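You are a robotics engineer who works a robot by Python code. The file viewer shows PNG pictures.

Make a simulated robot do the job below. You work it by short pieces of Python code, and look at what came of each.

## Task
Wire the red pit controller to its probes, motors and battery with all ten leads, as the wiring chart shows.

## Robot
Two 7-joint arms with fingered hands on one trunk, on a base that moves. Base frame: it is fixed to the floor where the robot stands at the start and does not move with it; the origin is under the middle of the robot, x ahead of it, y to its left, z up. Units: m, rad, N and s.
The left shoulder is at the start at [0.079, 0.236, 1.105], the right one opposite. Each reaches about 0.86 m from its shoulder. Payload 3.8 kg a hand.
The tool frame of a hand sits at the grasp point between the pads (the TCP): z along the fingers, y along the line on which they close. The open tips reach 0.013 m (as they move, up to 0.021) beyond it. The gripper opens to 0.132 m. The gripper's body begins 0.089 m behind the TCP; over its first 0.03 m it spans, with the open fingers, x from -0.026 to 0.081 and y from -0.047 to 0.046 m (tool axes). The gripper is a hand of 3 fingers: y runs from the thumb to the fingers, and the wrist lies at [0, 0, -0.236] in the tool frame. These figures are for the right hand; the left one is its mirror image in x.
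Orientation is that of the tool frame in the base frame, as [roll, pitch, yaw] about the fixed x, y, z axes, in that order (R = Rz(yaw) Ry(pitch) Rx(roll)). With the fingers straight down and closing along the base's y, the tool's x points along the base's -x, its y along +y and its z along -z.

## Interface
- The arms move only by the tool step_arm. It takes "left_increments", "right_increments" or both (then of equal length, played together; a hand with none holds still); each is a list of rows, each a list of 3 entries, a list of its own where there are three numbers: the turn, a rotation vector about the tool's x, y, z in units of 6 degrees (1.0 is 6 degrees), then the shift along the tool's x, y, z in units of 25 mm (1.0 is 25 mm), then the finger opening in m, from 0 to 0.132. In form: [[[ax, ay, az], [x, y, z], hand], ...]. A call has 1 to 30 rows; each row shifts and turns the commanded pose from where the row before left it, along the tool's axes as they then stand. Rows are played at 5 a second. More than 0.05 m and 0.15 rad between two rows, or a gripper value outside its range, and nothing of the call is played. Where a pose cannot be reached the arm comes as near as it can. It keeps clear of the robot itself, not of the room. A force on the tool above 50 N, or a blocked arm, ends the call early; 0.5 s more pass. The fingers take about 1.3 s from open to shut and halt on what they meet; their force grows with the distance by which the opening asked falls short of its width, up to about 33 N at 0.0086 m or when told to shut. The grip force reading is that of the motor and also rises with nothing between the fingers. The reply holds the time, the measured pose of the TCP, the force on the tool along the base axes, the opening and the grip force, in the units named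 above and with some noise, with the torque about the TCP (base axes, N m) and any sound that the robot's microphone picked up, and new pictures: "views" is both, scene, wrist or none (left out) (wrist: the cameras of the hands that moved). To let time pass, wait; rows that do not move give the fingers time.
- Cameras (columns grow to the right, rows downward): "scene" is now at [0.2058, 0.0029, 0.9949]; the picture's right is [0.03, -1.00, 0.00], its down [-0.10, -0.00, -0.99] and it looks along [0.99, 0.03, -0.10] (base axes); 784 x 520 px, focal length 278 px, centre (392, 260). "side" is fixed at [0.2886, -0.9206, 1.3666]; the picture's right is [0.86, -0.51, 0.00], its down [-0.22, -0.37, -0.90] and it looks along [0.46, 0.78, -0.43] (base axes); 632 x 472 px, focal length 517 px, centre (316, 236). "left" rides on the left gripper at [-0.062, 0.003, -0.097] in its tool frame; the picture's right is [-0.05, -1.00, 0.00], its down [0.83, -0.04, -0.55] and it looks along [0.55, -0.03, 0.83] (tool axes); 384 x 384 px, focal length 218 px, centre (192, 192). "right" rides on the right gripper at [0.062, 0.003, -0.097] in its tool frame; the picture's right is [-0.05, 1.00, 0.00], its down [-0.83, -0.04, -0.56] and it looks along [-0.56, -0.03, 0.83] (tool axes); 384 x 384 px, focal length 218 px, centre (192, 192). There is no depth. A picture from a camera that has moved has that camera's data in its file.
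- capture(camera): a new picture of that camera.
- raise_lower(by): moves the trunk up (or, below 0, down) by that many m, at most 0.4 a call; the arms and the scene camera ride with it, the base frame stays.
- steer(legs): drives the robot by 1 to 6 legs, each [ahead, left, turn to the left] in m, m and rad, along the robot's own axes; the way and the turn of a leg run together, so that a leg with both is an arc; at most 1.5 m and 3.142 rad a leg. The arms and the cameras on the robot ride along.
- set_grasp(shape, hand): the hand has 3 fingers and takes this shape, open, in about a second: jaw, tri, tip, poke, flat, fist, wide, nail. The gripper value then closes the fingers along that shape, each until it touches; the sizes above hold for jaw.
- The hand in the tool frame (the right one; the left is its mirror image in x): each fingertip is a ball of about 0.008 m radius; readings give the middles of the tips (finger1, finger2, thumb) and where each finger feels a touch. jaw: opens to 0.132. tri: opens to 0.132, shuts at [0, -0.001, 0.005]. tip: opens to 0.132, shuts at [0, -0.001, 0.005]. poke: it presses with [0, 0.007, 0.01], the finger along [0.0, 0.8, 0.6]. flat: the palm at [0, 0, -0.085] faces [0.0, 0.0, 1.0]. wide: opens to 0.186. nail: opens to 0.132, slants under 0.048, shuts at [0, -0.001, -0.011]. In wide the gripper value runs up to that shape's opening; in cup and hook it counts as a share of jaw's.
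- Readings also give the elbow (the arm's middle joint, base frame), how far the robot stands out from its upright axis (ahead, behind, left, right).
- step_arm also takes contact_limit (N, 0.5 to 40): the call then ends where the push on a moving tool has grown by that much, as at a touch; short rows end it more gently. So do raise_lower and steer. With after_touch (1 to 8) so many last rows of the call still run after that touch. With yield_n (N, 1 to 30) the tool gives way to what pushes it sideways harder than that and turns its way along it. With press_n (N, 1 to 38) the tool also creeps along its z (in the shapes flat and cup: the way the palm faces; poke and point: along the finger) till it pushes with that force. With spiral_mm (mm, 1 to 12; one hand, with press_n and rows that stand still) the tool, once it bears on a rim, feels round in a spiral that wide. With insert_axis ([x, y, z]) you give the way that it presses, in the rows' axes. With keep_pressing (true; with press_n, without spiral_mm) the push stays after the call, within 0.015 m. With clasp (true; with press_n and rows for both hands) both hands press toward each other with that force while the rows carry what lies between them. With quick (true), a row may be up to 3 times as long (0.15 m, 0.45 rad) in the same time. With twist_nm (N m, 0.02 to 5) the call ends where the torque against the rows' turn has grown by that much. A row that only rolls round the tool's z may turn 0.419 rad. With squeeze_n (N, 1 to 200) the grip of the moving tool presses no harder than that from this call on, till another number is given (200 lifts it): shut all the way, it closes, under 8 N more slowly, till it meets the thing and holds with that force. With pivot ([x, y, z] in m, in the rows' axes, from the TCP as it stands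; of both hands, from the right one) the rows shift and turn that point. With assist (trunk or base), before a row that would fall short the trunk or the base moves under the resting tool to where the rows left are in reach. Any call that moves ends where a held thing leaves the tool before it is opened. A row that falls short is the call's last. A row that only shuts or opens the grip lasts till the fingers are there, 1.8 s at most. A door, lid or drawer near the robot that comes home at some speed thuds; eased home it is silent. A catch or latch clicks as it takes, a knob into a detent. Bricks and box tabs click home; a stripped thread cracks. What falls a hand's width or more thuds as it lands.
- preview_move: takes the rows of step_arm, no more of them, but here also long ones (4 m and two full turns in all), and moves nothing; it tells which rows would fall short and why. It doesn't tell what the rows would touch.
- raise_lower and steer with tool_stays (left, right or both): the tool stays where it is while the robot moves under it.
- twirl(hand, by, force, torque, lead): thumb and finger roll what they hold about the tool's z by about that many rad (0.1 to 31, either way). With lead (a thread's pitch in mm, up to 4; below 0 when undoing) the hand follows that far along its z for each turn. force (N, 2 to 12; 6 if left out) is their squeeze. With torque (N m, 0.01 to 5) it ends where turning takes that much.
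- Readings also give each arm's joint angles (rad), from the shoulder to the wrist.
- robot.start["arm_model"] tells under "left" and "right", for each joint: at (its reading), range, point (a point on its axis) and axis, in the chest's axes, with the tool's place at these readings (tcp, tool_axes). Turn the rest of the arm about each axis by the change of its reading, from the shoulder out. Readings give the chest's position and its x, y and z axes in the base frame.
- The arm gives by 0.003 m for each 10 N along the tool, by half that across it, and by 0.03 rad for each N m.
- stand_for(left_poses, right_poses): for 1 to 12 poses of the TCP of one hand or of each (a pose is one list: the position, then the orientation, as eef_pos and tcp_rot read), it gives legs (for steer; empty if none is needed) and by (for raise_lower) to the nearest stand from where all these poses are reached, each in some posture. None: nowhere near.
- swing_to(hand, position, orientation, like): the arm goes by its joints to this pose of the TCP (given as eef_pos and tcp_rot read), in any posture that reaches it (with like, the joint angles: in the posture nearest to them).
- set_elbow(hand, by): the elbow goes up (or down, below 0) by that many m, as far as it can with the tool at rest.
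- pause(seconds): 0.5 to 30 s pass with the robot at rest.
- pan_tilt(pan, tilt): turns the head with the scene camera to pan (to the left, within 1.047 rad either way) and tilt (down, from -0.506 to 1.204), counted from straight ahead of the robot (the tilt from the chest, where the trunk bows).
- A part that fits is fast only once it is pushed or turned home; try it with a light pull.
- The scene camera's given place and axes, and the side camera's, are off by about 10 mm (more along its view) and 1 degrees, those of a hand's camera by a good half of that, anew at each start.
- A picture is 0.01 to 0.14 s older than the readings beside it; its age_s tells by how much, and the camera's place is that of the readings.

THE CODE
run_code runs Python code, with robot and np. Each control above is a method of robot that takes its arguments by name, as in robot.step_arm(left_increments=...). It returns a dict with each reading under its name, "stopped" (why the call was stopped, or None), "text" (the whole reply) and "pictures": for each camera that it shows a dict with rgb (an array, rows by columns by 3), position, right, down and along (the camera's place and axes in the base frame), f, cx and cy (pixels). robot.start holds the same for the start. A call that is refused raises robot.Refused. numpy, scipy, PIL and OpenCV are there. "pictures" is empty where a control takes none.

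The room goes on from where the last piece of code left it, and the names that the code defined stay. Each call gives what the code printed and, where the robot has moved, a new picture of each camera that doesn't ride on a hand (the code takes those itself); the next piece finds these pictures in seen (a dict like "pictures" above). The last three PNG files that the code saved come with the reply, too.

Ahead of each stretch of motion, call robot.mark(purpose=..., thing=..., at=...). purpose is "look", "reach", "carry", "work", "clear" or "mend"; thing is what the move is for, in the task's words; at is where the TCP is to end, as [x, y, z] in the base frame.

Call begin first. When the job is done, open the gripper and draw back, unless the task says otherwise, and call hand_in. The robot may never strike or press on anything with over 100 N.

Request:
begin()

```text
The code runs in /workdir/runs/start0.
time_s: 0.0
left_eef_pos: [0.4113, 0.1544, 0.9879]
left_tcp_rot: [3.141, 0.002, -3.14]
left_wrist_force: [0.8, -0.1, 0.4]
left_torque: [0.0, -0.03, -0.04]
left_width: 0.1321
left_gripper_force: 0.1
left_shape: jaw
left_fingertips: [[-0.0116, 0.0742, 0.0051], [0.0116, 0.0741, 0.0056], [-0.0007, -0.075, 0.0044]]
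left_joint angles: [1.716, 1.096, -0.773, 2.096, -1.358, 1.916, -0.148]
left_elbow: [0.3426, 0.4241, 1.1164]
right_eef_pos: [0.3264, -0.1785, 1.2262]
right_tcp_rot: [3.139, 0.0, 3.141]
right_wrist_force: [0.5, -0.2, -0.1]
right_torque: [0.0, -0.01, 0.0]
right_width: 0.1319
right_gripper_force: 0.0
right_shape: jaw
right_fingertips: [[0.0123, 0.0738, 0.0053], [-0.013, 0.0731, 0.0051], [-0.0006, -0.075, 0.0039]]
right_joint angles: [0.152, 2.56, 1.045, 1.653, -0.548, 1.84, 2.525]
right_elbow: [0.1523, -0.4004, 1.3556]
trunk travel left (down, up): [-0.4, 0.082]
robot x, y, heading: [0.0037, -0.0005, -0.001]
stands out: [0.498, 0.28, 0.498, 0.476]
chest position: [0.0345, 0.0003, 1.1007]
chest axes: [[0.9148, 0.0, -0.4039], [0.0, 1.0, 0.0], [0.4039, 0.0, 0.9148]]
head pan, tilt: [0.026, 0.101]
at 0 s; pictures: scene, side
```

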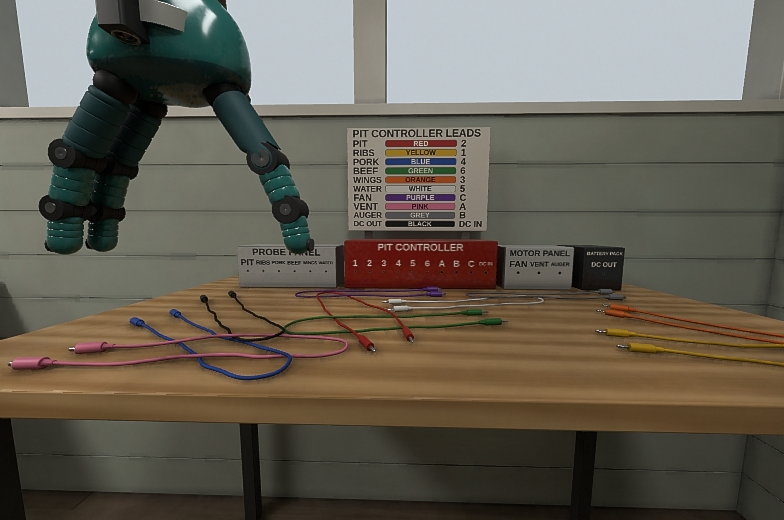

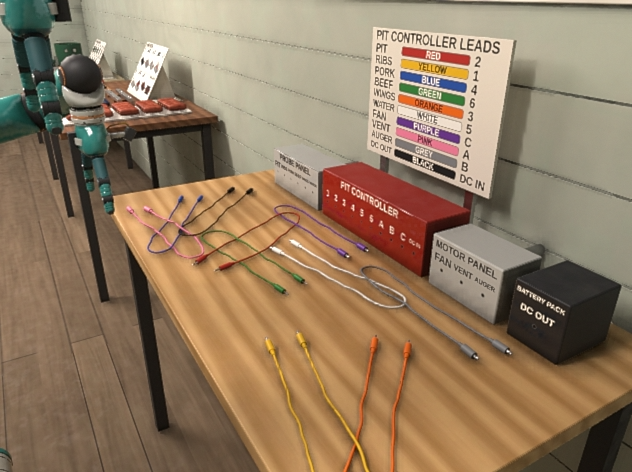

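```python
import numpy as np, json
from PIL import Image
s=robot.start
for k,v in s.items():
    if k not in('pictures','text'): print(k, v)
for c,p in s['pictures'].items():
    print(c,{k:(v if k!='rgb' else v.shape) for k,v in p.items()})
def up(rgb,box,sc,name):
    im=Image.fromarray(np.asarray(rgb).astype('uint8')).crop(box)
    im=im.resize((int(im.width*sc),int(im.height*sc)),Image.LANCZOS); im.save(name)
up(s['pictures']['scene']['rgb'],(225,115,640,330),3.5,'a.png')
up(s['pictures']['side']['rgb'],(260,10,632,380),3.5,'b.png')
print([m for m in dir(robot) if not m.startswith('_')])
```

```text
stopped None
time_s 0.0
left_eef_pos [0.4113, 0.1544, 0.9879]
left_tcp_rot [3.141, 0.002, -3.14]
left_wrist_force [0.8, -0.1, 0.4]
left_torque [0.0, -0.03, -0.04]
left_width 0.1321
left_gripper_force 0.1
left_shape jaw
left_fingertips [[-0.0116, 0.0742, 0.0051], [0.0116, 0.0741, 0.0056], [-0.0007, -0.075, 0.0044]]
left_joint angles [1.716, 1.096, -0.773, 2.096, -1.358, 1.916, -0.148]
left_elbow [0.3426, 0.4241, 1.1164]
right_eef_pos [0.3264, -0.1785, 1.2262]
right_tcp_rot [3.139, 0.0, 3.141]
right_wrist_force [0.5, -0.2, -0.1]
right_torque [0.0, -0.01, 0.0]
right_width 0.1319
right_gripper_force 0.0
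right_shape jaw
right_fingertips [[0.0123, 0.0738, 0.0053], [-0.013, 0.0731, 0.0051], [-0.0006, -0.075, 0.0039]]
right_joint angles [0.152, 2.56, 1.045, 1.653, -0.548, 1.84, 2.525]
right_elbow [0.1523, -0.4004, 1.3556]
trunk travel left (down, up) [-0.4, 0.082]
robot x, y, heading [0.0037, -0.0005, -0.001]
stands out [0.498, 0.28, 0.498, 0.476]
chest position [0.0345, 0.0003, 1.1007]
chest axes [[0.9148, 0.0, -0.4039], [0.0, 1.0, 0.0], [0.4039, 0.0, 0.9148]]
head pan, tilt [0.026, 0.101]
arm_model {'left': {'at': [1.71636, 1.09607, -0.77318, 2.09649, -1.35856, 1.91655, -0.14888], 'range': [[-1.15192, 2.96706], [-0.40143, 2.56563], [-2.56563, 2.56563], [0.03491, 2.51327], [-2.86234, 2.86234], [-2.00713, 2.00713], [-3.00197, 3.00197]], 'point': [[0.02, 0.1739, 0.0], [0.0402, 0.236, 0.0223], [0.1071, 0.2991, 0.0521], [0.2749, 0.4258, 0.1394], [0.2974, 0.3435, 0.1911], [0.2954, 0.1551, 0.265], [0.3177, 0.1552, 0.2147]], 'axis': [[0.0, -0.9553, -0.2955], [-0.1451, -0.2924, 0.9452], [-0.6922, -0.6527, -0.3081], [0.6073, -0.296, -0.7373], [0.01, 0.9308, -0.3655], [0.9045, 0.1475, 0.4002], [-0.4045, -0.0007, 0.9145]], 'slides': [False, False, False, False, False, False, False], 'tcp': [0.391, 0.1553, 0.0489], 'tool_axes': [[-0.9145, 0.0008, -0.4045], [0.0005, 1.0, 0.0009], [0.4045, 0.0007, -0.9145]]}, 'right': {'at': [0.15167, 2.56005, 1.04632, 1.65335, -0.54821, 1.8401, 2.52549], 'range': [[-1.15192, 2.96706], [-0.40143, 2.56563], [-2.56563, 2.56563], [0.03491, 2.51327], [-2.86234, 2.86234], [-2.00713, 2.00713], [-3.00197, 3.00197]], 'point': [[0.02, -0.1739, 0.0], [0.0231, -0.2428, 0.0002], [0.0138, -0.2962, 0.0804], [0.0038, -0.3987, 0.2833], [0.0401, -0.3382, 0.3539], [0.1212, -0.1791, 0.4491], [0.1434, -0.179, 0.3988]], 'axis': [[0.0, -0.9553, 0.2955], [-0.9885, -0.0446, -0.1443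], [-0.0961, -0.5515, 0.8286], [-0.914, 0.3785, 0.146], [0.4007, 0.7863, 0.4703], [-0.7471, 0.5776, -0.329], [0.4046, 0.0024, -0.9145]], 'slides': [False, False, False, False, False, False, False], 'tcp': [0.2168, -0.1786, 0.2329], 'tool_axes': [[-0.9145, -0.0003, -0.4046], [-0.0012, 1.0, 0.0021], [0.4046, 0.0024, -0.9145]]}}
scene {'position': array([0.2058, 0.0029, 0.9949]), 'right': array([ 0.0266, -0.9996,  0.    ]), 'down': array([-0.1017, -0.0027, -0.9948]), 'along': array([ 0.9945,  0.0265, -0.1018]), 'f': 278.5, 'cx': 392.0, 'cy': 260.0, 'age_s': 0.035, 'rgb': (520, 784, 3)}
right {'position': array([ 0.2629, -0.1754,  1.3227]), 'right': array([0.0533, 0.9986, 0.0022]), 'down': array([ 0.8298, -0.0455,  0.5562]), 'along': array([ 0.5555, -0.0278, -0.8311]), 'f': 218.4, 'cx': 192.0, 'cy': 192.0, 'age_s': 0.034, 'rgb': (384, 384, 3)}
left {'position': array([0.4733, 0.1589, 1.0867]), 'right': array([ 5.120e-02, -9.987e-01,  2.000e-04]), 'down': array([-0.8311, -0.0426,  0.5545]), 'along': array([-0.5537, -0.0287, -0.8322]), 'f': 218.4, 'cx': 192.0, 'cy': 192.0, 'age_s': 0.032, 'rgb': (384, 384, 3)}
side {'position': array([ 0.2886, -0.9206,  1.3666]), 'right': array([ 0.863 , -0.5052,  0.    ]), 'down': array([-0.2176, -0.3717, -0.9025]), 'along': array([ 0.456 ,  0.7789, -0.4307]), 'f': 516.9, 'cx': 316.0, 'cy': 236.0, 'age_s': 0.031, 'rgb': (472, 632, 3)}
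['Refused', 'start']
at 0 s; pictures: a.png, b.png
```

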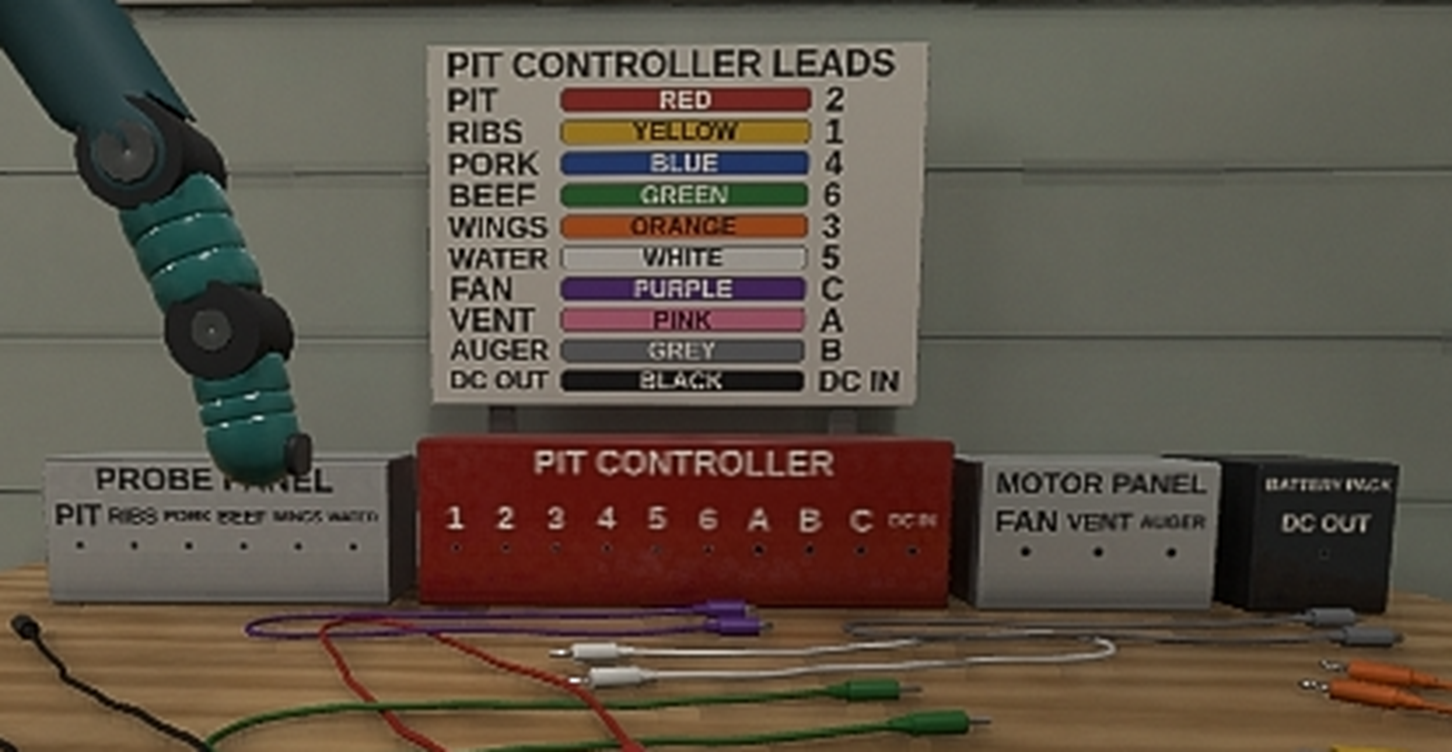

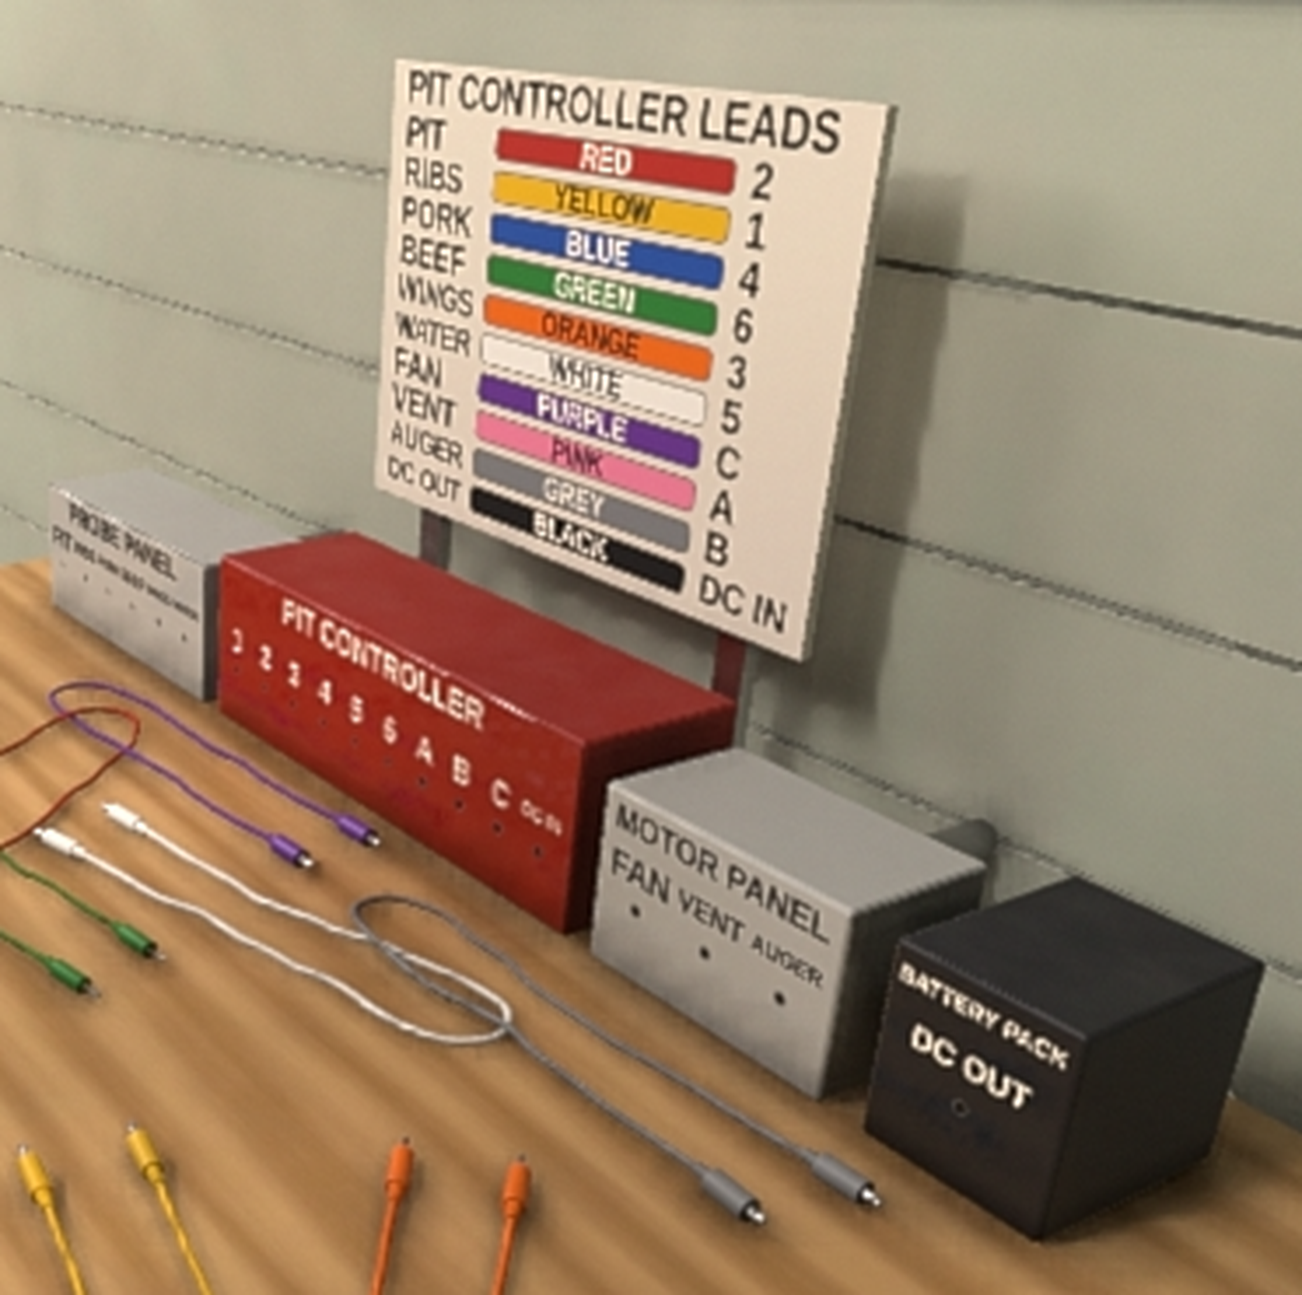

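```python
P0=s['pictures']
up(P0['scene']['rgb'],(0,270,784,400),2.4,'a.png')
up(P0['side']['rgb'],(100,160,540,472),3.4,'b.png')
Image.fromarray(np.hstack([P0['left']['rgb'],P0['right']['rgb']]).astype('uint8')).resize((1536,768),Image.LANCZOS).save('c.png')
```

```text
at 0 s; pictures: a.png, b.png, c.png
```

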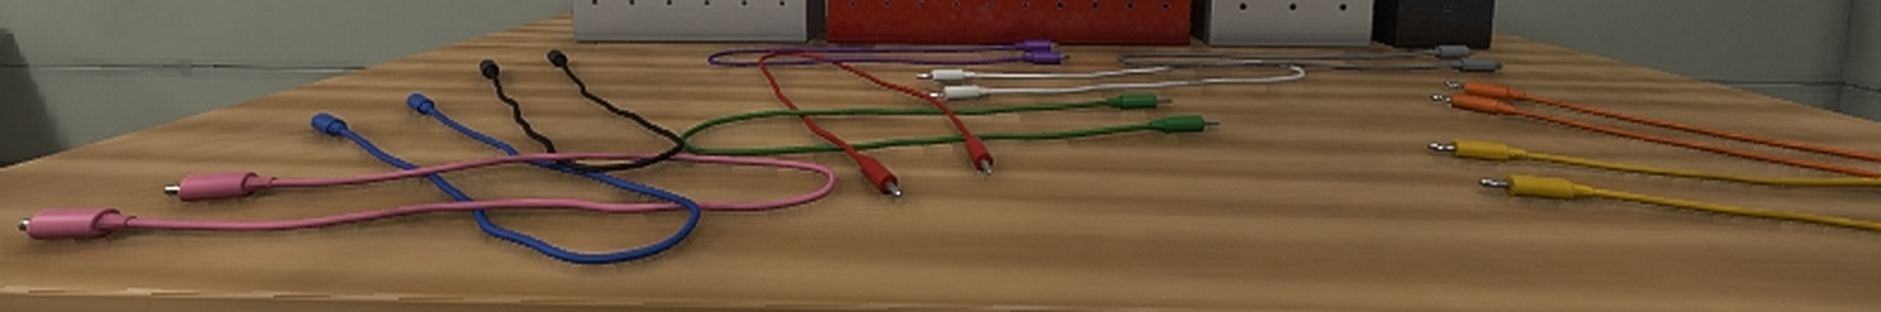

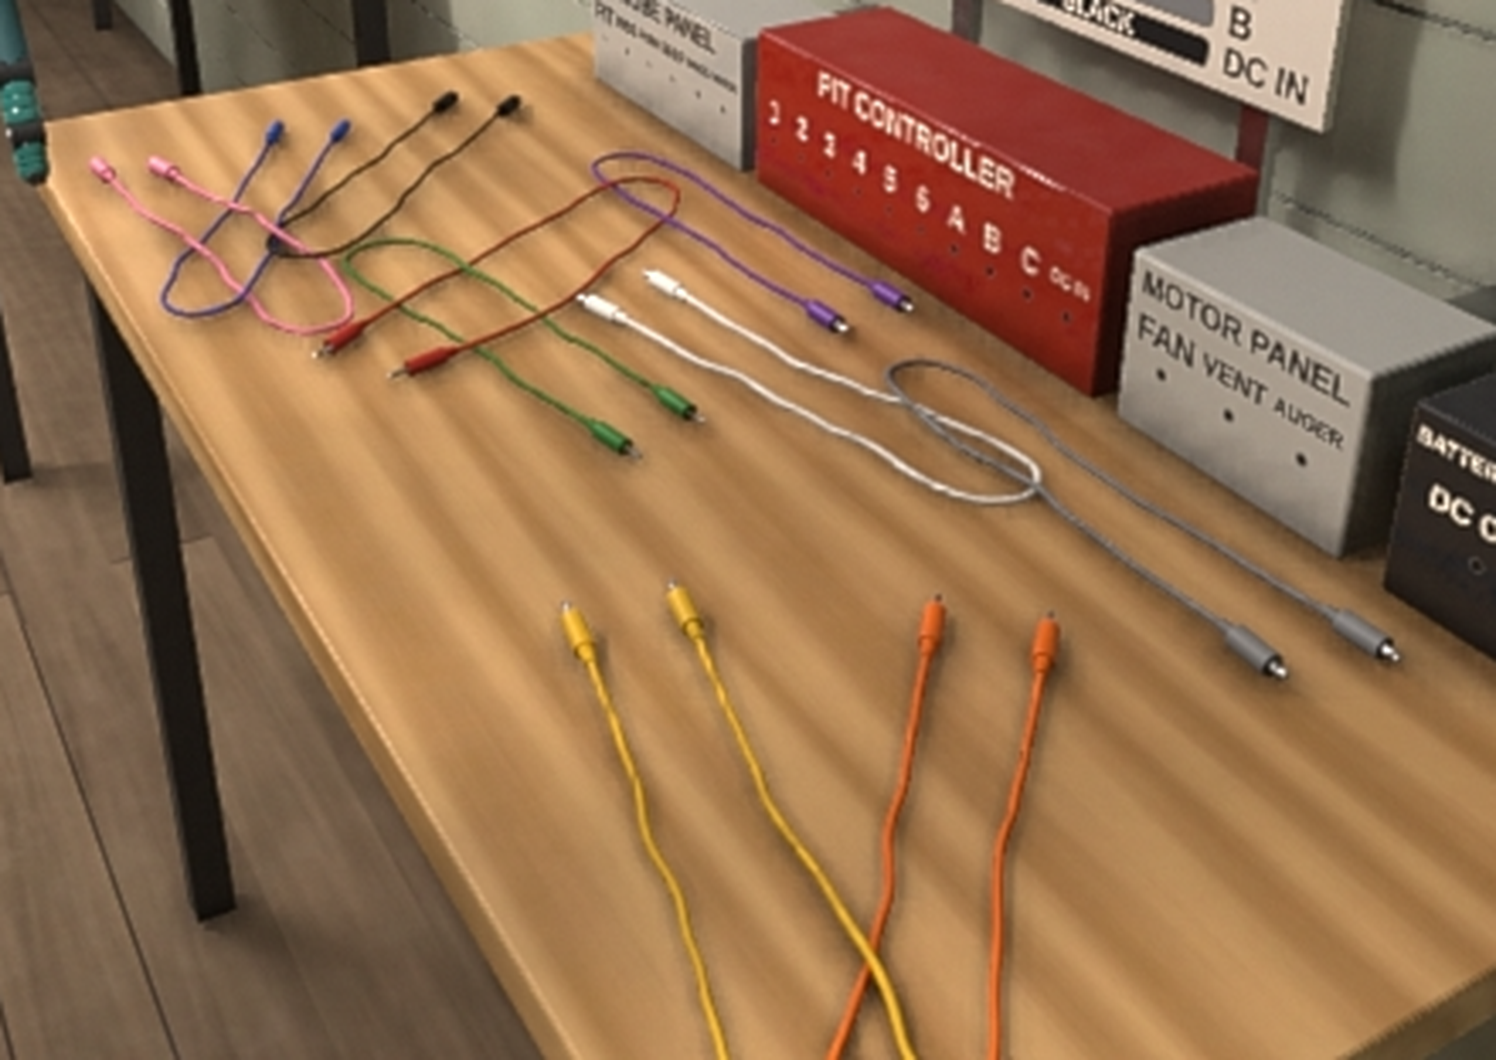

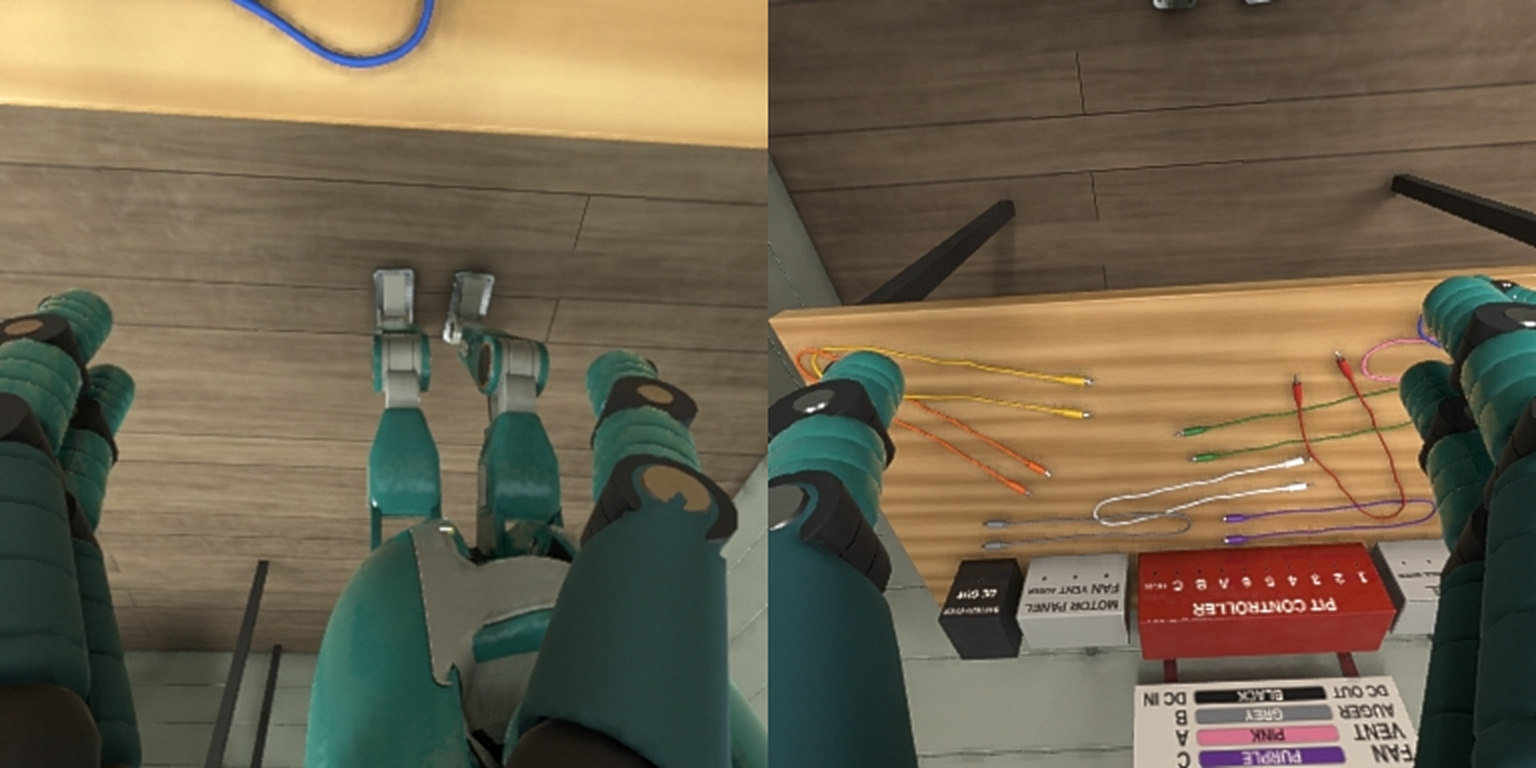

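```python
from PIL import ImageDraw
from scipy.spatial.transform import Rotation as Ro
from scipy.optimize import least_squares
np.set_printoptions(precision=4,suppress=True,linewidth=160)
def ray(p,uv):
    d=np.array(p['along'])+np.array(p['right'])*(uv[0]-p['cx'])/p['f']+np.array(p['down'])*(uv[1]-p['cy'])/p['f']
    return np.array(p['position'],float),d/np.linalg.norm(d)
def proj(p,X):
    d=np.array(X)-p['position']; z=d@p['along']
    return np.stack([p['cx']+p['f']*(d@p['right'])/z,p['cy']+p['f']*(d@p['down'])/z],-1)
def tri(obs):
    A=np.zeros((3,3));b=np.zeros(3)
    for p,uv in obs:
        o,d=ray(p,uv);M=np.eye(3)-np.outer(d,d);A+=M;b+=M@o
    X=np.linalg.solve(A,b)
    return X,[np.round(proj(p,X)-uv,1) for p,uv in obs]
def onz(p,uv,z):
    o,d=ray(p,uv);return o+d*(z-o[2])/d[2]
def onx(p,uv,x):
    o,d=ray(p,uv);return o+d*(x-o[0])/d[0]
sc=lambda u,v:(225+u/3.5,115+v/3.5)
sd=lambda u,v:(260+u/3.5,10+v/3.5)
rt=lambda u,v:((u-768)/2,v/2)
pts={'cBL':(sc(420,606),sd(219,713),rt(1365,545)),'cBR':(sc(948,607),sd(566,933),rt(1139,553)),
'cTL':(sc(417,440),sd(221,557),rt(1396,616)),'cTR':(sc(954,441),sd(583,743),rt(1141,623)),
'FAN':(sc(1025,551),sd(635,911),rt(1106,576)),'AUG':(sc(1171,552),sd(780,998),rt(1044,578)),'DCO':(sc(1323,553),sd(960,1107),None),
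'mBR':(sc(1214,608),sd(820,1099),None),'PIT':(sc(80,545),sd(63,564),None),'WATER':(sc(353,546),sd(184,638),None),'1':(sc(456,548),sd(236,669),None),'DCI':(sc(912,551),sd(537,851),None)}
for k,(a,b,c) in pts.items():
    obs=[(P0['scene'],a),(P0['side'],b)]+([(P0['right'],c)] if c else [])
    print(k,*tri(obs))
sc2=lambda u,v:(u/2.4,270+v/2.4); sd2=lambda u,v:(100+u/3.4,160+v/3.4)
pl={'pink1':((68,223),(102,171)),'pink2':((215,186),(165,169)),'blue1':((326,124),(274,132)),'blue2':((420,104),(340,131)),'blk1':((489,69),(445,102)),'blk2':((557,58),(509,106)),
'red1':((881,177),(342,337)),'red2':((979,155),(428,359)),'grn1':((1182,124),(611,438)),'grn2':((1136,102),(677,403)),'wh1':((962,92),(601,307)),'wh2':((948,75),(663,283)),
'pur1':((1045,58),(823,315)),'pur2':((1037,46),(892,296)),'gr1':((1479,65),(1250,648)),'gr2':((1452,51),(1360,632)),'or1':((1475,103),(932,622)),'or2':((1486,91),(1045,641)),'ye1':((1540,187),(577,628)),'ye2':((1480,149),(683,606))}
for k,(a,b) in pl.items(): print(k,*tri([(P0['scene'],sc2(*a)),(P0['side'],sd2(*b))]))
```

```text
cBL [0.9374 0.1535 0.8418] [array([-1.8,  0.8]), array([-0. , -3.1]), array([-2.8, -1.4])]
cBR [ 0.9326 -0.2426  0.846 ] [array([-3.1,  0.1]), array([-0.3, -2.2]), array([-2.7, -1.2])]
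cTL [0.9355 0.1507 0.9669] [array([-0.9,  1.5]), array([-0.4, -3.9]), array([-2.7, -1.8])]
cTR [ 0.9314 -0.2399  0.9682] [array([-3.9,  0.9]), array([-1.1, -3.6]), array([-4.2, -1.6])]
FAN [ 0.9302 -0.2967  0.8886] [array([-3.1,  0.2]), array([-0.2, -2.8]), array([-2.7, -1.6])]
AUG [ 0.9293 -0.4017  0.8889] [array([-3.6,  0. ]), array([-0.2, -2.5]), array([-2.7, -1.6])]
DCO [ 0.922  -0.5153  0.89  ] [array([-0.1, -0.1]), array([-0. ,  0.1])]
mBR [ 0.9235 -0.4409  0.8486] [array([-0.1, -0.1]), array([-0. ,  0.1])]
PIT [0.932  0.4046 0.8853] [array([1.1, 2. ]), array([-0.5, -2. ])]
WATER [0.9303 0.1951 0.8863] [array([0.8, 1.8]), array([-0.3, -1.9])]
1 [0.9292 0.1175 0.8865] [array([0.5, 1.3]), array([-0.2, -1.5])]
DCI [ 0.9258 -0.2208  0.8882] [array([0.2, 0.5]), array([ 0. , -0.8])]
pink1 [0.5036 0.4305 0.8392] [array([2.4, 3.4]), array([-0.5, -1.7])]
pink2 [0.547  0.4072 0.8397] [array([1.7, 2.8]), array([-0.4, -1.5])]
blue1 [0.6434 0.4375 0.842 ] [array([1.5, 2.5]), array([-0.4, -1.6])]
blue2 [0.6905 0.4099 0.8425] [array([1.2, 2.1]), array([-0.4, -1.5])]
blk1 [0.7891 0.4262 0.8448] [array([1.1, 2.1]), array([-0.4, -1.7])]
blk2 [0.8325 0.3899 0.845 ] [array([1. , 2.1]), array([-0.4, -1.8])]
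red1 [0.5687 0.0467 0.8447] [array([-0.3, -0.8]), array([-0. ,  0.5])]
red2 [ 0.6041 -0.0094  0.8451] [array([-0.4, -1. ]), array([-0.1,  0.7])]
grn1 [ 0.6583 -0.151   0.8473] [array([-0.3, -0.5]), array([-0.1,  0.4])]
grn2 [ 0.7104 -0.1335  0.8466] [array([-0.1, -0.1]), array([0. , 0.1])]
wh1 [ 0.7271 -0.0004  0.8478] [array([0.1, 0.4]), array([ 0. , -0.4])]
wh2 [0.779  0.0114 0.8479] [array([0.2, 0.6]), array([ 0. , -0.6])]
pur1 [ 0.8457 -0.0819  0.8482] [array([0.2, 0.6]), array([ 0. , -0.7])]
pur2 [ 0.9005 -0.0807  0.8481] [array([0.3, 0.8]), array([ 0. , -0.9])]
gr1 [ 0.8244 -0.4761  0.8524] [array([-0.7, -0.9]), array([-0.3,  1.4])]
gr2 [ 0.8794 -0.4921  0.8525] [array([-0.3, -0.3]), array([-0.1,  0.5])]
or1 [ 0.7093 -0.3853  0.8509] [array([-1.2, -1.6]), array([-0.5,  1.9])]
or2 [ 0.7472 -0.4226  0.8499] [array([-1.2, -1.5]), array([-0.4,  1.9])]
ye1 [ 0.5607 -0.3059  0.8502] [array([-3.2, -3.7]), array([-1.2,  3. ])]
ye2 [ 0.6131 -0.3154  0.8507] [array([-1.9, -2.4]), array([-0.7,  2.2])]
at 0 s; pictures: none, as the robot has not moved
```

```python
AM=robot.start['arm_model']
def fk_c(h,q,full=False):
    m=AM[h];R=np.eye(3);t=np.zeros(3);Ps=[];As=[]
    for i in range(7):
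        a=np.array(m['axis'][i]);a=a/np.linalg.norm(a);p=np.array(m['point'][i])
        Ps.append(R@p+t);As.append(R@a)
        th=q[i]-m['at'][i];K=np.array([[0,-a[2],a[1]],[a[2],0,-a[0]],[-a[1],a[0],0]])
        Ri=np.eye(3)+np.sin(th)*K+(1-np.cos(th))*K@K
        t=R@(p-Ri@p)+t;R=R@Ri
    T=np.array(m['tool_axes']).T
    if full: return R@np.array(m['tcp'])+t,R@T,np.array(Ps),np.array(As)
    return R@np.array(m['tcp'])+t,R@T
def fk(h,q,ch,full=False):
    cp,cR=ch;o=fk_c(h,q,True)
    if full: return cp+cR@o[0],cR@o[1],cp+o[2]@cR.T,o[3]@cR.T
    return cp+cR@o[0],cR@o[1]
ch0=(np.array(s['chest position']),np.array(s['chest axes']).T)
for h in('left','right'):
    p,R,Ps,As=fk(h,s[h+'_joint angles'],ch0,True);print(h,p,s[h+'_eef_pos']);print(R);print(Ps)
    p,R,Ps,As=fk(h,np.zeros(7),(np.zeros(3),np.eye(3)),True);print('zero',p);print(R);print(Ps);print(As)
def Rtool(h,yaw,tilt):
    # plug points horizontally along yaw; hand leans back (toward the cord) by tilt; camera on the cord side
    f=np.array([np.cos(yaw),np.sin(yaw),0]);dn=np.array([0,0,-1.])
    z=dn*np.cos(tilt)+f*np.sin(tilt);fw=f*np.cos(tilt)-dn*np.sin(tilt)
    x=-fw if h=='right' else fw
    return np.stack([x,np.cross(z,x),z],1)
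def eul(R): return Ro.from_matrix(R).as_euler('xyz')
def pose(p,R): return [float(v) for v in list(p)+list(eul(R))]
for t in (0.0,0.35,0.6):
    L=[pose([0.90,y,0.887],Rtool('left',0,t)) for y in(0.40,0.2,0.0)]
    Rr=[pose([0.90,y,0.887],Rtool('right',0,t)) for y in(-0.515,-0.25,0.0)]
    r=robot.stand_for(left_poses=L,right_poses=Rr);print(t,r['text'] if isinstance(r,dict) else r)
```

```text
left [0.4119 0.1555 0.9875] [0.4113, 0.1544, 0.9879]
[[-1.     -0.0004 -0.0002]
 [-0.0004  1.     -0.0002]
 [ 0.0002 -0.0002 -1.    ]]
[[0.0528 0.1742 1.0926]
 [0.0803 0.2363 1.1049]
 [0.1535 0.2994 1.1051]
 [0.3423 0.4261 1.1171]
 [0.3838 0.3438 1.1553]
 [0.4119 0.1555 1.2238]
 [0.412  0.1555 1.1687]]
zero [ 0.0201  0.2429 -0.8564]
[[ 0.0001  1.      0.    ]
 [ 1.     -0.0002 -0.0001]
 [-0.0001 -0.0001 -1.    ]]
[[ 0.02    0.1739  0.    ]
 [ 0.02    0.2429 -0.    ]
 [ 0.02    0.2429 -0.0967]
 [ 0.0496  0.2429 -0.3224]
 [ 0.02    0.243  -0.4177]
 [ 0.02    0.243  -0.6201]
 [ 0.0201  0.2429 -0.6751]]
[[ 0.     -0.9553 -0.2955]
 [ 1.     -0.      0.    ]
 [ 0.      0.0001  1.    ]
 [-0.0001 -1.      0.0001]
 [ 0.      0.      1.    ]
 [-0.0002 -1.      0.0001]
 [-0.      0.0001  1.    ]]
right [ 0.3271 -0.1785  1.2261] [0.3264, -0.1785, 1.2262]
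[[-1.      0.0004  0.0004]
 [ 0.0003  1.      0.0026]
 [-0.0004  0.0026 -1.    ]]
[[ 0.0528 -0.1736  1.0926]
 [ 0.0557 -0.2425  1.0916]
 [ 0.0796 -0.2959  1.1687]
 [ 0.1524 -0.3984  1.3583]
 [ 0.2142 -0.338   1.4082]
 [ 0.327  -0.179   1.4625]
 [ 0.327  -0.1789  1.4076]]
zero [ 0.0199 -0.2427 -0.8565]
[[ 0.      1.     -0.    ]
 [ 1.     -0.0001  0.0002]
 [ 0.0002 -0.     -1.    ]]
[[ 0.02   -0.1739  0.    ]
 [ 0.02   -0.2429 -0.    ]
 [ 0.02   -0.2428 -0.0968]
 [ 0.0495 -0.2428 -0.3224]
 [ 0.0199 -0.2428 -0.4178]
 [ 0.0199 -0.2428 -0.6201]
 [ 0.0199 -0.2428 -0.6751]]
[[ 0.     -0.9553  0.2955]
 [-1.      0.      0.    ]
 [-0.0001  0.     -1.    ]
 [-0.     -1.     -0.0001]
 [-0.0001  0.0001 -1.    ]
 [ 0.     -1.     -0.0001]
 [-0.      0.0002 -1.    ]]
0.0 legs: None
by: None
0.35 legs: [[0.3, 0.0, 0.0]]
by: 0.0
0.6 legs: [[0.3, 0.0, 0.0]]
by: 0.0
at 0 s; pictures: scene, side
```

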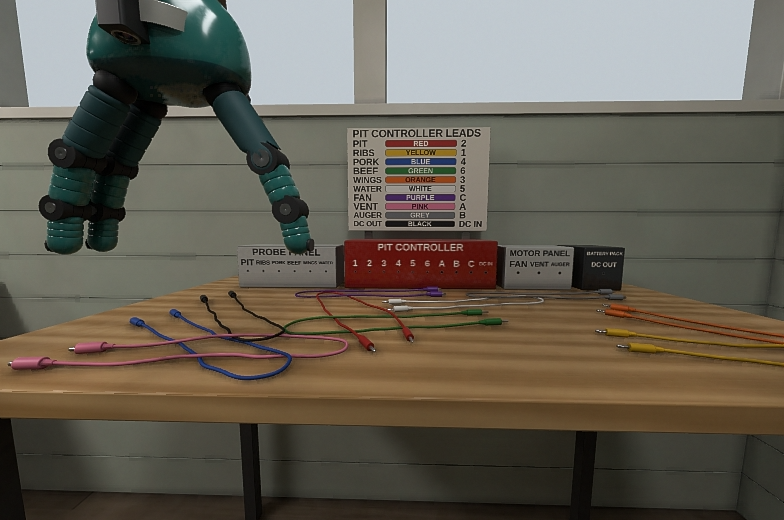

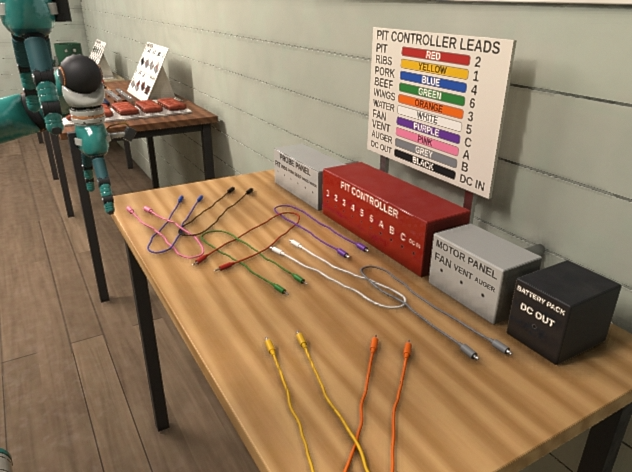

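```python
import time
LO=np.array(AM['left']['range'])[:,0];HI=np.array(AM['left']['range'])[:,1]
def ik(h,p,R,ch,q0,it=60,qref=None,wn=0.0):
    q=np.array(q0,float)
    for k in range(it):
        pp,RR,Ps,As=fk(h,q,ch,True)
        e=np.r_[p-pp,0.25*Ro.from_matrix(R@RR.T).as_rotvec()]
        J=np.vstack([np.cross(As,pp-Ps).T,0.25*As.T])
        if np.linalg.norm(e)<3e-4 and (wn==0 or k>25): break
        Ji=J.T@np.linalg.inv(J@J.T+1e-4*np.eye(6));dq=Ji@e
        if wn: dq+=(np.eye(7)-Ji@J)@(wn*(qref-q))
        n=np.abs(dq).max()
        if n>0.4:dq*=0.4/n
        q=np.clip(q+dq,LO+0.02,HI-0.02)
    return q,np.linalg.norm(e),Ps
rng=np.random.default_rng(0)
def sols(h,p,R,ch,n=14):
    out=[]
    for i in range(n):
        q0=rng.uniform([0,0,-2,0.5,-2.5,-1.8,-2.8],[2.2,1.8,1,2.2,2.5,1.8,2.8])
        q,e,Ps=ik(h,p,R,ch,q0,40)
        if e<1e-3:
            out.append((min((q-LO).min(),(HI-q).min()),q,Ps[3]))
    return out
def chest(dx,dy): return (ch0[0]+np.array([dx,dy,0]),ch0[1])
t0=time.time()
for h,y in(('right',-0.24),('right',0.0),('right',-0.5)):
  for tl in (0.35,):
    for o in sorted(sols(h,np.array([0.90,y,0.887]),Rtool(h,0,tl),chest(0.27,0),25),key=lambda o:o[2][2]): print(h,y,tl,round(o[0],2),np.round(o[1],2),np.round(o[2],2))
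print(time.time()-t0)
```

```text
right -0.24 0.35 0.05 [ 1.23  0.61 -0.14  1.61  0.6  -1.96 -1.11] [ 0.6  -0.35  0.93]
right -0.24 0.35 0.09 [ 1.24  0.67 -0.21  1.61 -2.46  1.92  2.09] [ 0.6  -0.37  0.95]
right -0.24 0.35 0.09 [ 1.51 -0.19  0.86  1.62  2.47  1.92  1.04] [ 0.6  -0.11  0.95]
right -0.24 0.35 0.1 [ 1.24  0.68 -0.21  1.61  0.69 -1.91 -1.05] [ 0.6  -0.37  0.95]
right -0.24 0.35 0.14 [ 1.57 -0.23  0.96  1.63  2.38  1.87  0.98] [ 0.6  -0.1   0.96]
right -0.24 0.35 0.21 [ 1.29  0.83 -0.4   1.61  0.87 -1.79 -0.93] [ 0.6  -0.4   0.98]
right -0.24 0.35 0.09 [ 1.73 -0.31  1.21  1.63 -0.93 -1.74 -2.28] [ 0.6  -0.07  1.  ]
right -0.24 0.35 0.35 [ 1.37  0.96 -0.6   1.62  1.03 -1.66 -0.83] [ 0.6  -0.42  1.02]
right -0.24 0.35 0.36 [ 1.38  0.97 -0.62  1.62  1.05 -1.65 -0.82] [ 0.6  -0.42  1.02]
right -0.24 0.35 0.41 [ 1.42  1.02 -0.7   1.62 -2.04  1.6   2.35] [ 0.6  -0.43  1.04]
right -0.24 0.35 0.44 [ 1.45  1.04 -0.75  1.62 -2.02  1.57  2.36] [ 0.6  -0.43  1.04]
right -0.24 0.35 0.06 [ 2.09 -0.34  1.75  1.63 -1.21 -1.44 -2.44] [ 0.6  -0.03  1.08]
right -0.24 0.35 0.54 [ 1.78  1.19 -1.3   1.63 -1.77  1.27  2.46] [ 0.6  -0.44  1.13]
right -0.24 0.35 0.88 [ 1.99  1.21 -1.61  1.63  1.49 -1.11 -0.65] [ 0.6  -0.43  1.17]
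right -0.24 0.35 0.11 [ 2.52  1.01 -2.46  1.62  1.94 -0.65 -0.74] [ 0.6  -0.36  1.28]
right -0.24 0.35 0.02 [ 2.56  0.96 -2.55  1.62 -1.11  0.59  2.35] [ 0.6  -0.35  1.29]
right 0.0 0.35 0.02 [ 1.46 -0.21  0.15  1.31  2.84  1.93  1.86] [ 0.59 -0.09  0.94]
right 0.0 0.35 0.02 [ 1.51 -0.38  0.43  1.32  2.55  1.85  1.68] [ 0.57 -0.05  0.95]
right 0.0 0.35 0.02 [ 1.48  0.13 -0.32  1.32 -2.84  1.94  2.26] [ 0.63 -0.18  0.96]
right 0.0 0.35 0.02 [ 1.48  0.13 -0.32  1.32 -2.84  1.94  2.26] [ 0.63 -0.18  0.96]
right 0.0 0.35 0.02 [ 1.48  0.13 -0.32  1.32 -2.84  1.94  2.26] [ 0.63 -0.18  0.96]
right 0.0 0.35 0.02 [ 1.48  0.13 -0.32  1.32 -2.84  1.94  2.26] [ 0.63 -0.18  0.96]
right 0.0 0.35 0.16 [ 1.56  0.29 -0.56  1.32 -2.55  1.85  2.44] [ 0.65 -0.21  0.99]
right 0.0 0.35 0.21 [ 1.61  0.37 -0.68  1.33  0.73 -1.79 -0.62] [ 0.66 -0.23  1.  ]
right 0.0 0.35 0.32 [ 1.7   0.46 -0.88  1.33 -2.22  1.68  2.62] [ 0.67 -0.25  1.04]
right 0.0 0.35 0.34 [ 1.71  0.47 -0.9   1.33 -2.2   1.67  2.63] [ 0.67 -0.25  1.04]
right 0.0 0.35 0.37 [ 1.74  0.5  -0.96  1.33  0.99 -1.64 -0.49] [ 0.67 -0.25  1.05]
right 0.0 0.35 0.3 [ 1.8   0.54 -1.08  1.33 -2.05  1.56  2.7 ] [ 0.67 -0.26  1.07]
right 0.0 0.35 0.51 [ 1.86  0.57 -1.18  1.34  1.17 -1.5  -0.41] [ 0.67 -0.26  1.09]
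right 0.0 0.35 0.54 [ 1.89  0.58 -1.23  1.34  1.2  -1.47 -0.4 ] [ 0.67 -0.26  1.1 ]
right 0.0 0.35 0.67 [ 2.01  0.61 -1.43  1.34  1.36 -1.34 -0.36] [ 0.67 -0.26  1.13]
right 0.0 0.35 0.65 [ 2.3   0.58 -1.92  1.34  1.72 -1.02 -0.35] [ 0.66 -0.23  1.21]
right -0.5 0.35 0.02 [1.42 0.45 0.95 1.24 2.84 1.9  0.85] [ 0.63 -0.32  0.97]
right -0.5 0.35 0.02 [1.42 0.45 0.95 1.24 2.84 1.9  0.85] [ 0.63 -0.32  0.97]
right -0.5 0.35 0.02 [1.42 0.45 0.95 1.24 2.84 1.9  0.85] [ 0.63 -0.32  0.97]
right -0.5 0.35 0.33 [ 1.1   1.05  0.01  1.22  0.91 -1.68 -1.58] [ 0.54 -0.47  0.99]
right -0.5 0.35 0.36 [ 1.1   1.08 -0.04  1.22  0.96 -1.65 -1.56] [ 0.54 -0.48  1.  ]
right -0.5 0.35 0.37 [ 1.1   1.1  -0.07  1.22  0.99 -1.63 -1.55] [ 0.54 -0.48  1.  ]
right -0.5 0.35 0.25 [1.66 0.34 1.33 1.25 2.39 1.76 0.59] [ 0.66 -0.26  1.02]
right -0.5 0.35 0.44 [ 1.12  1.17 -0.18  1.22  1.09 -1.57 -1.51] [ 0.53 -0.49  1.02]
right -0.5 0.35 0.5 [ 1.14  1.23 -0.3   1.22 -1.96  1.51  1.66] [ 0.53 -0.5   1.04]
right -0.5 0.35 0.55 [ 1.17  1.28 -0.39  1.23  1.25 -1.46 -1.47] [ 0.53 -0.5   1.05]
right -0.5 0.35 0.59 [ 1.19  1.31 -0.48  1.23  1.31 -1.42 -1.45] [ 0.52 -0.51  1.06]
right -0.5 0.35 0.65 [ 1.24  1.36 -0.59  1.23  1.38 -1.36 -1.44] [ 0.52 -0.51  1.07]
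right -0.5 0.35 0.71 [ 1.31  1.4  -0.74  1.23 -1.68  1.3   1.71] [ 0.52 -0.51  1.09]
right -0.5 0.35 0.75 [ 1.36  1.43 -0.84  1.24  1.51 -1.26 -1.43] [ 0.52 -0.51  1.1 ]
right -0.5 0.35 0.78 [ 1.41  1.45 -0.94  1.24  1.55 -1.22 -1.42] [ 0.52 -0.51  1.11]
right -0.5 0.35 0.8 [ 1.44  1.46 -0.98  1.24 -1.57  1.21  1.72] [ 0.52 -0.51  1.11]
right -0.5 0.35 0.84 [ 1.51  1.48 -1.11  1.24 -1.52  1.17  1.72] [ 0.52 -0.51  1.12]
right -0.5 0.35 0.9 [ 1.63  1.5  -1.3   1.25 -1.44  1.11  1.71] [ 0.52 -0.51  1.14]
right -0.5 0.35 0.83 [ 1.92  1.51 -1.73  1.25 -1.28  0.98  1.68] [ 0.53 -0.5   1.17]
right -0.5 0.35 0.48 [ 2.14  1.47 -2.08  1.24 -1.12  0.88  1.63] [ 0.53 -0.49  1.2 ]
right -0.5 0.35 0.06 [ 2.36  1.37 -2.51  1.23 -0.83  0.75  1.51] [ 0.55 -0.46  1.23]
1.2489488124847412
at 0 s; pictures: none, as the robot has not moved
```

```python
robot.mark(purpose="reach",thing="red lead's plug",at=[0.57,0.05,0.85])
r=robot.set_grasp(shape='tip',hand='left');print(r['text'])
r=robot.step_arm(left_increments=[[[0,0,0],[0,0,0],0.03]],views='both');print(r['text'])
up(r['pictures']['scene']['rgb'],(40,0,340,300),3,'a.png')
up(r['pictures']['left']['rgb'],(0,0,384,384),2,'b.png')
```

```text
time_s: 0.9
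left_eef_pos: [0.4113, 0.1544, 0.9878]
left_tcp_rot: [3.141, 0.002, -3.14]
left_wrist_force: [0.2, 0.7, -0.2]
left_torque: [0.0, 0.01, 0.03]
left_width: 0.1321
left_gripper_force: 0.0
left_shape: tip
left_fingertips: [[-0.0116, 0.0742, 0.0051], [0.0116, 0.0741, 0.0056], [-0.0007, -0.075, 0.0044]]
left_joint angles: [1.716, 1.096, -0.773, 2.096, -1.358, 1.916, -0.148]
left_elbow: [0.3426, 0.4241, 1.1164]
right_eef_pos: [0.3264, -0.1786, 1.2262]
right_tcp_rot: [3.139, 0.0, 3.141]
right_wrist_force: [-0.5, 0.1, 0.1]
right_torque: [0.02, 0.0, 0.02]
right_width: 0.1319
right_gripper_force: 0.1
right_shape: jaw
right_fingertips: [[0.0123, 0.0738, 0.0053], [-0.013, 0.0731, 0.0051], [-0.0006, -0.075, 0.0039]]
right_joint angles: [0.152, 2.56, 1.045, 1.653, -0.548, 1.84, 2.525]
right_elbow: [0.1523, -0.4004, 1.3556]
trunk travel left (down, up): [-0.4, 0.082]
robot x, y, heading: [0.0037, -0.0005, -0.001]
stands out: [0.498, 0.28, 0.498, 0.476]
chest position: [0.0345, 0.0003, 1.1007]
chest axes: [[0.9148, 0.0, -0.4039], [0.0, 1.0, 0.0], [0.4039, 0.0, 0.9148]]
head pan, tilt: [0.026, 0.101]
time_s: 3.6
left_eef_pos: [0.4113, 0.1544, 0.9879]
left_tcp_rot: [3.141, 0.002, -3.14]
left_wrist_force: [-0.1, 0.3, 0.7]
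left_mean force: [0.18, -0.06, -0.13]
left_torque: [-0.01, 0.0, 0.04]
left_width: 0.028
left_gripper_force: 0.1
left_shape: tip
left_fingertips: [[-0.012, 0.0217, 0.0055], [0.0118, 0.0227, 0.0056], [-0.0003, -0.0234, 0.0037]]
left_joint angles: [1.716, 1.096, -0.773, 2.096, -1.358, 1.916, -0.148]
left_elbow: [0.3426, 0.4241, 1.1164]
right_eef_pos: [0.3264, -0.1786, 1.2262]
right_tcp_rot: [3.139, 0.0, 3.141]
right_wrist_force: [0.0, -0.6, -0.2]
right_mean force: [-0.14, -0.02, 0.01]
right_torque: [0.02, -0.03, -0.02]
right_width: 0.1319
right_gripper_force: 0.1
right_shape: jaw
right_fingertips: [[0.0123, 0.0738, 0.0053], [-0.013, 0.0731, 0.0051], [-0.0006, -0.075, 0.0039]]
right_joint angles: [0.152, 2.56, 1.045, 1.653, -0.548, 1.84, 2.525]
right_elbow: [0.1523, -0.4004, 1.3556]
left joints allow a turn about the tool's z of: [2.793, -3.142]
trunk travel left (down, up): [-0.4, 0.082]
robot x, y, heading: [0.0037, -0.0005, -0.001]
stands out: [0.498, 0.28, 0.498, 0.476]
chest position: [0.0345, 0.0003, 1.1007]
chest axes: [[0.9148, 0.0, -0.4039], [0.0, 1.0, 0.0], [0.4039, 0.0, 0.9148]]
head pan, tilt: [0.026, 0.101]
at 4 s; pictures: scene, side, a.png, b.png
```

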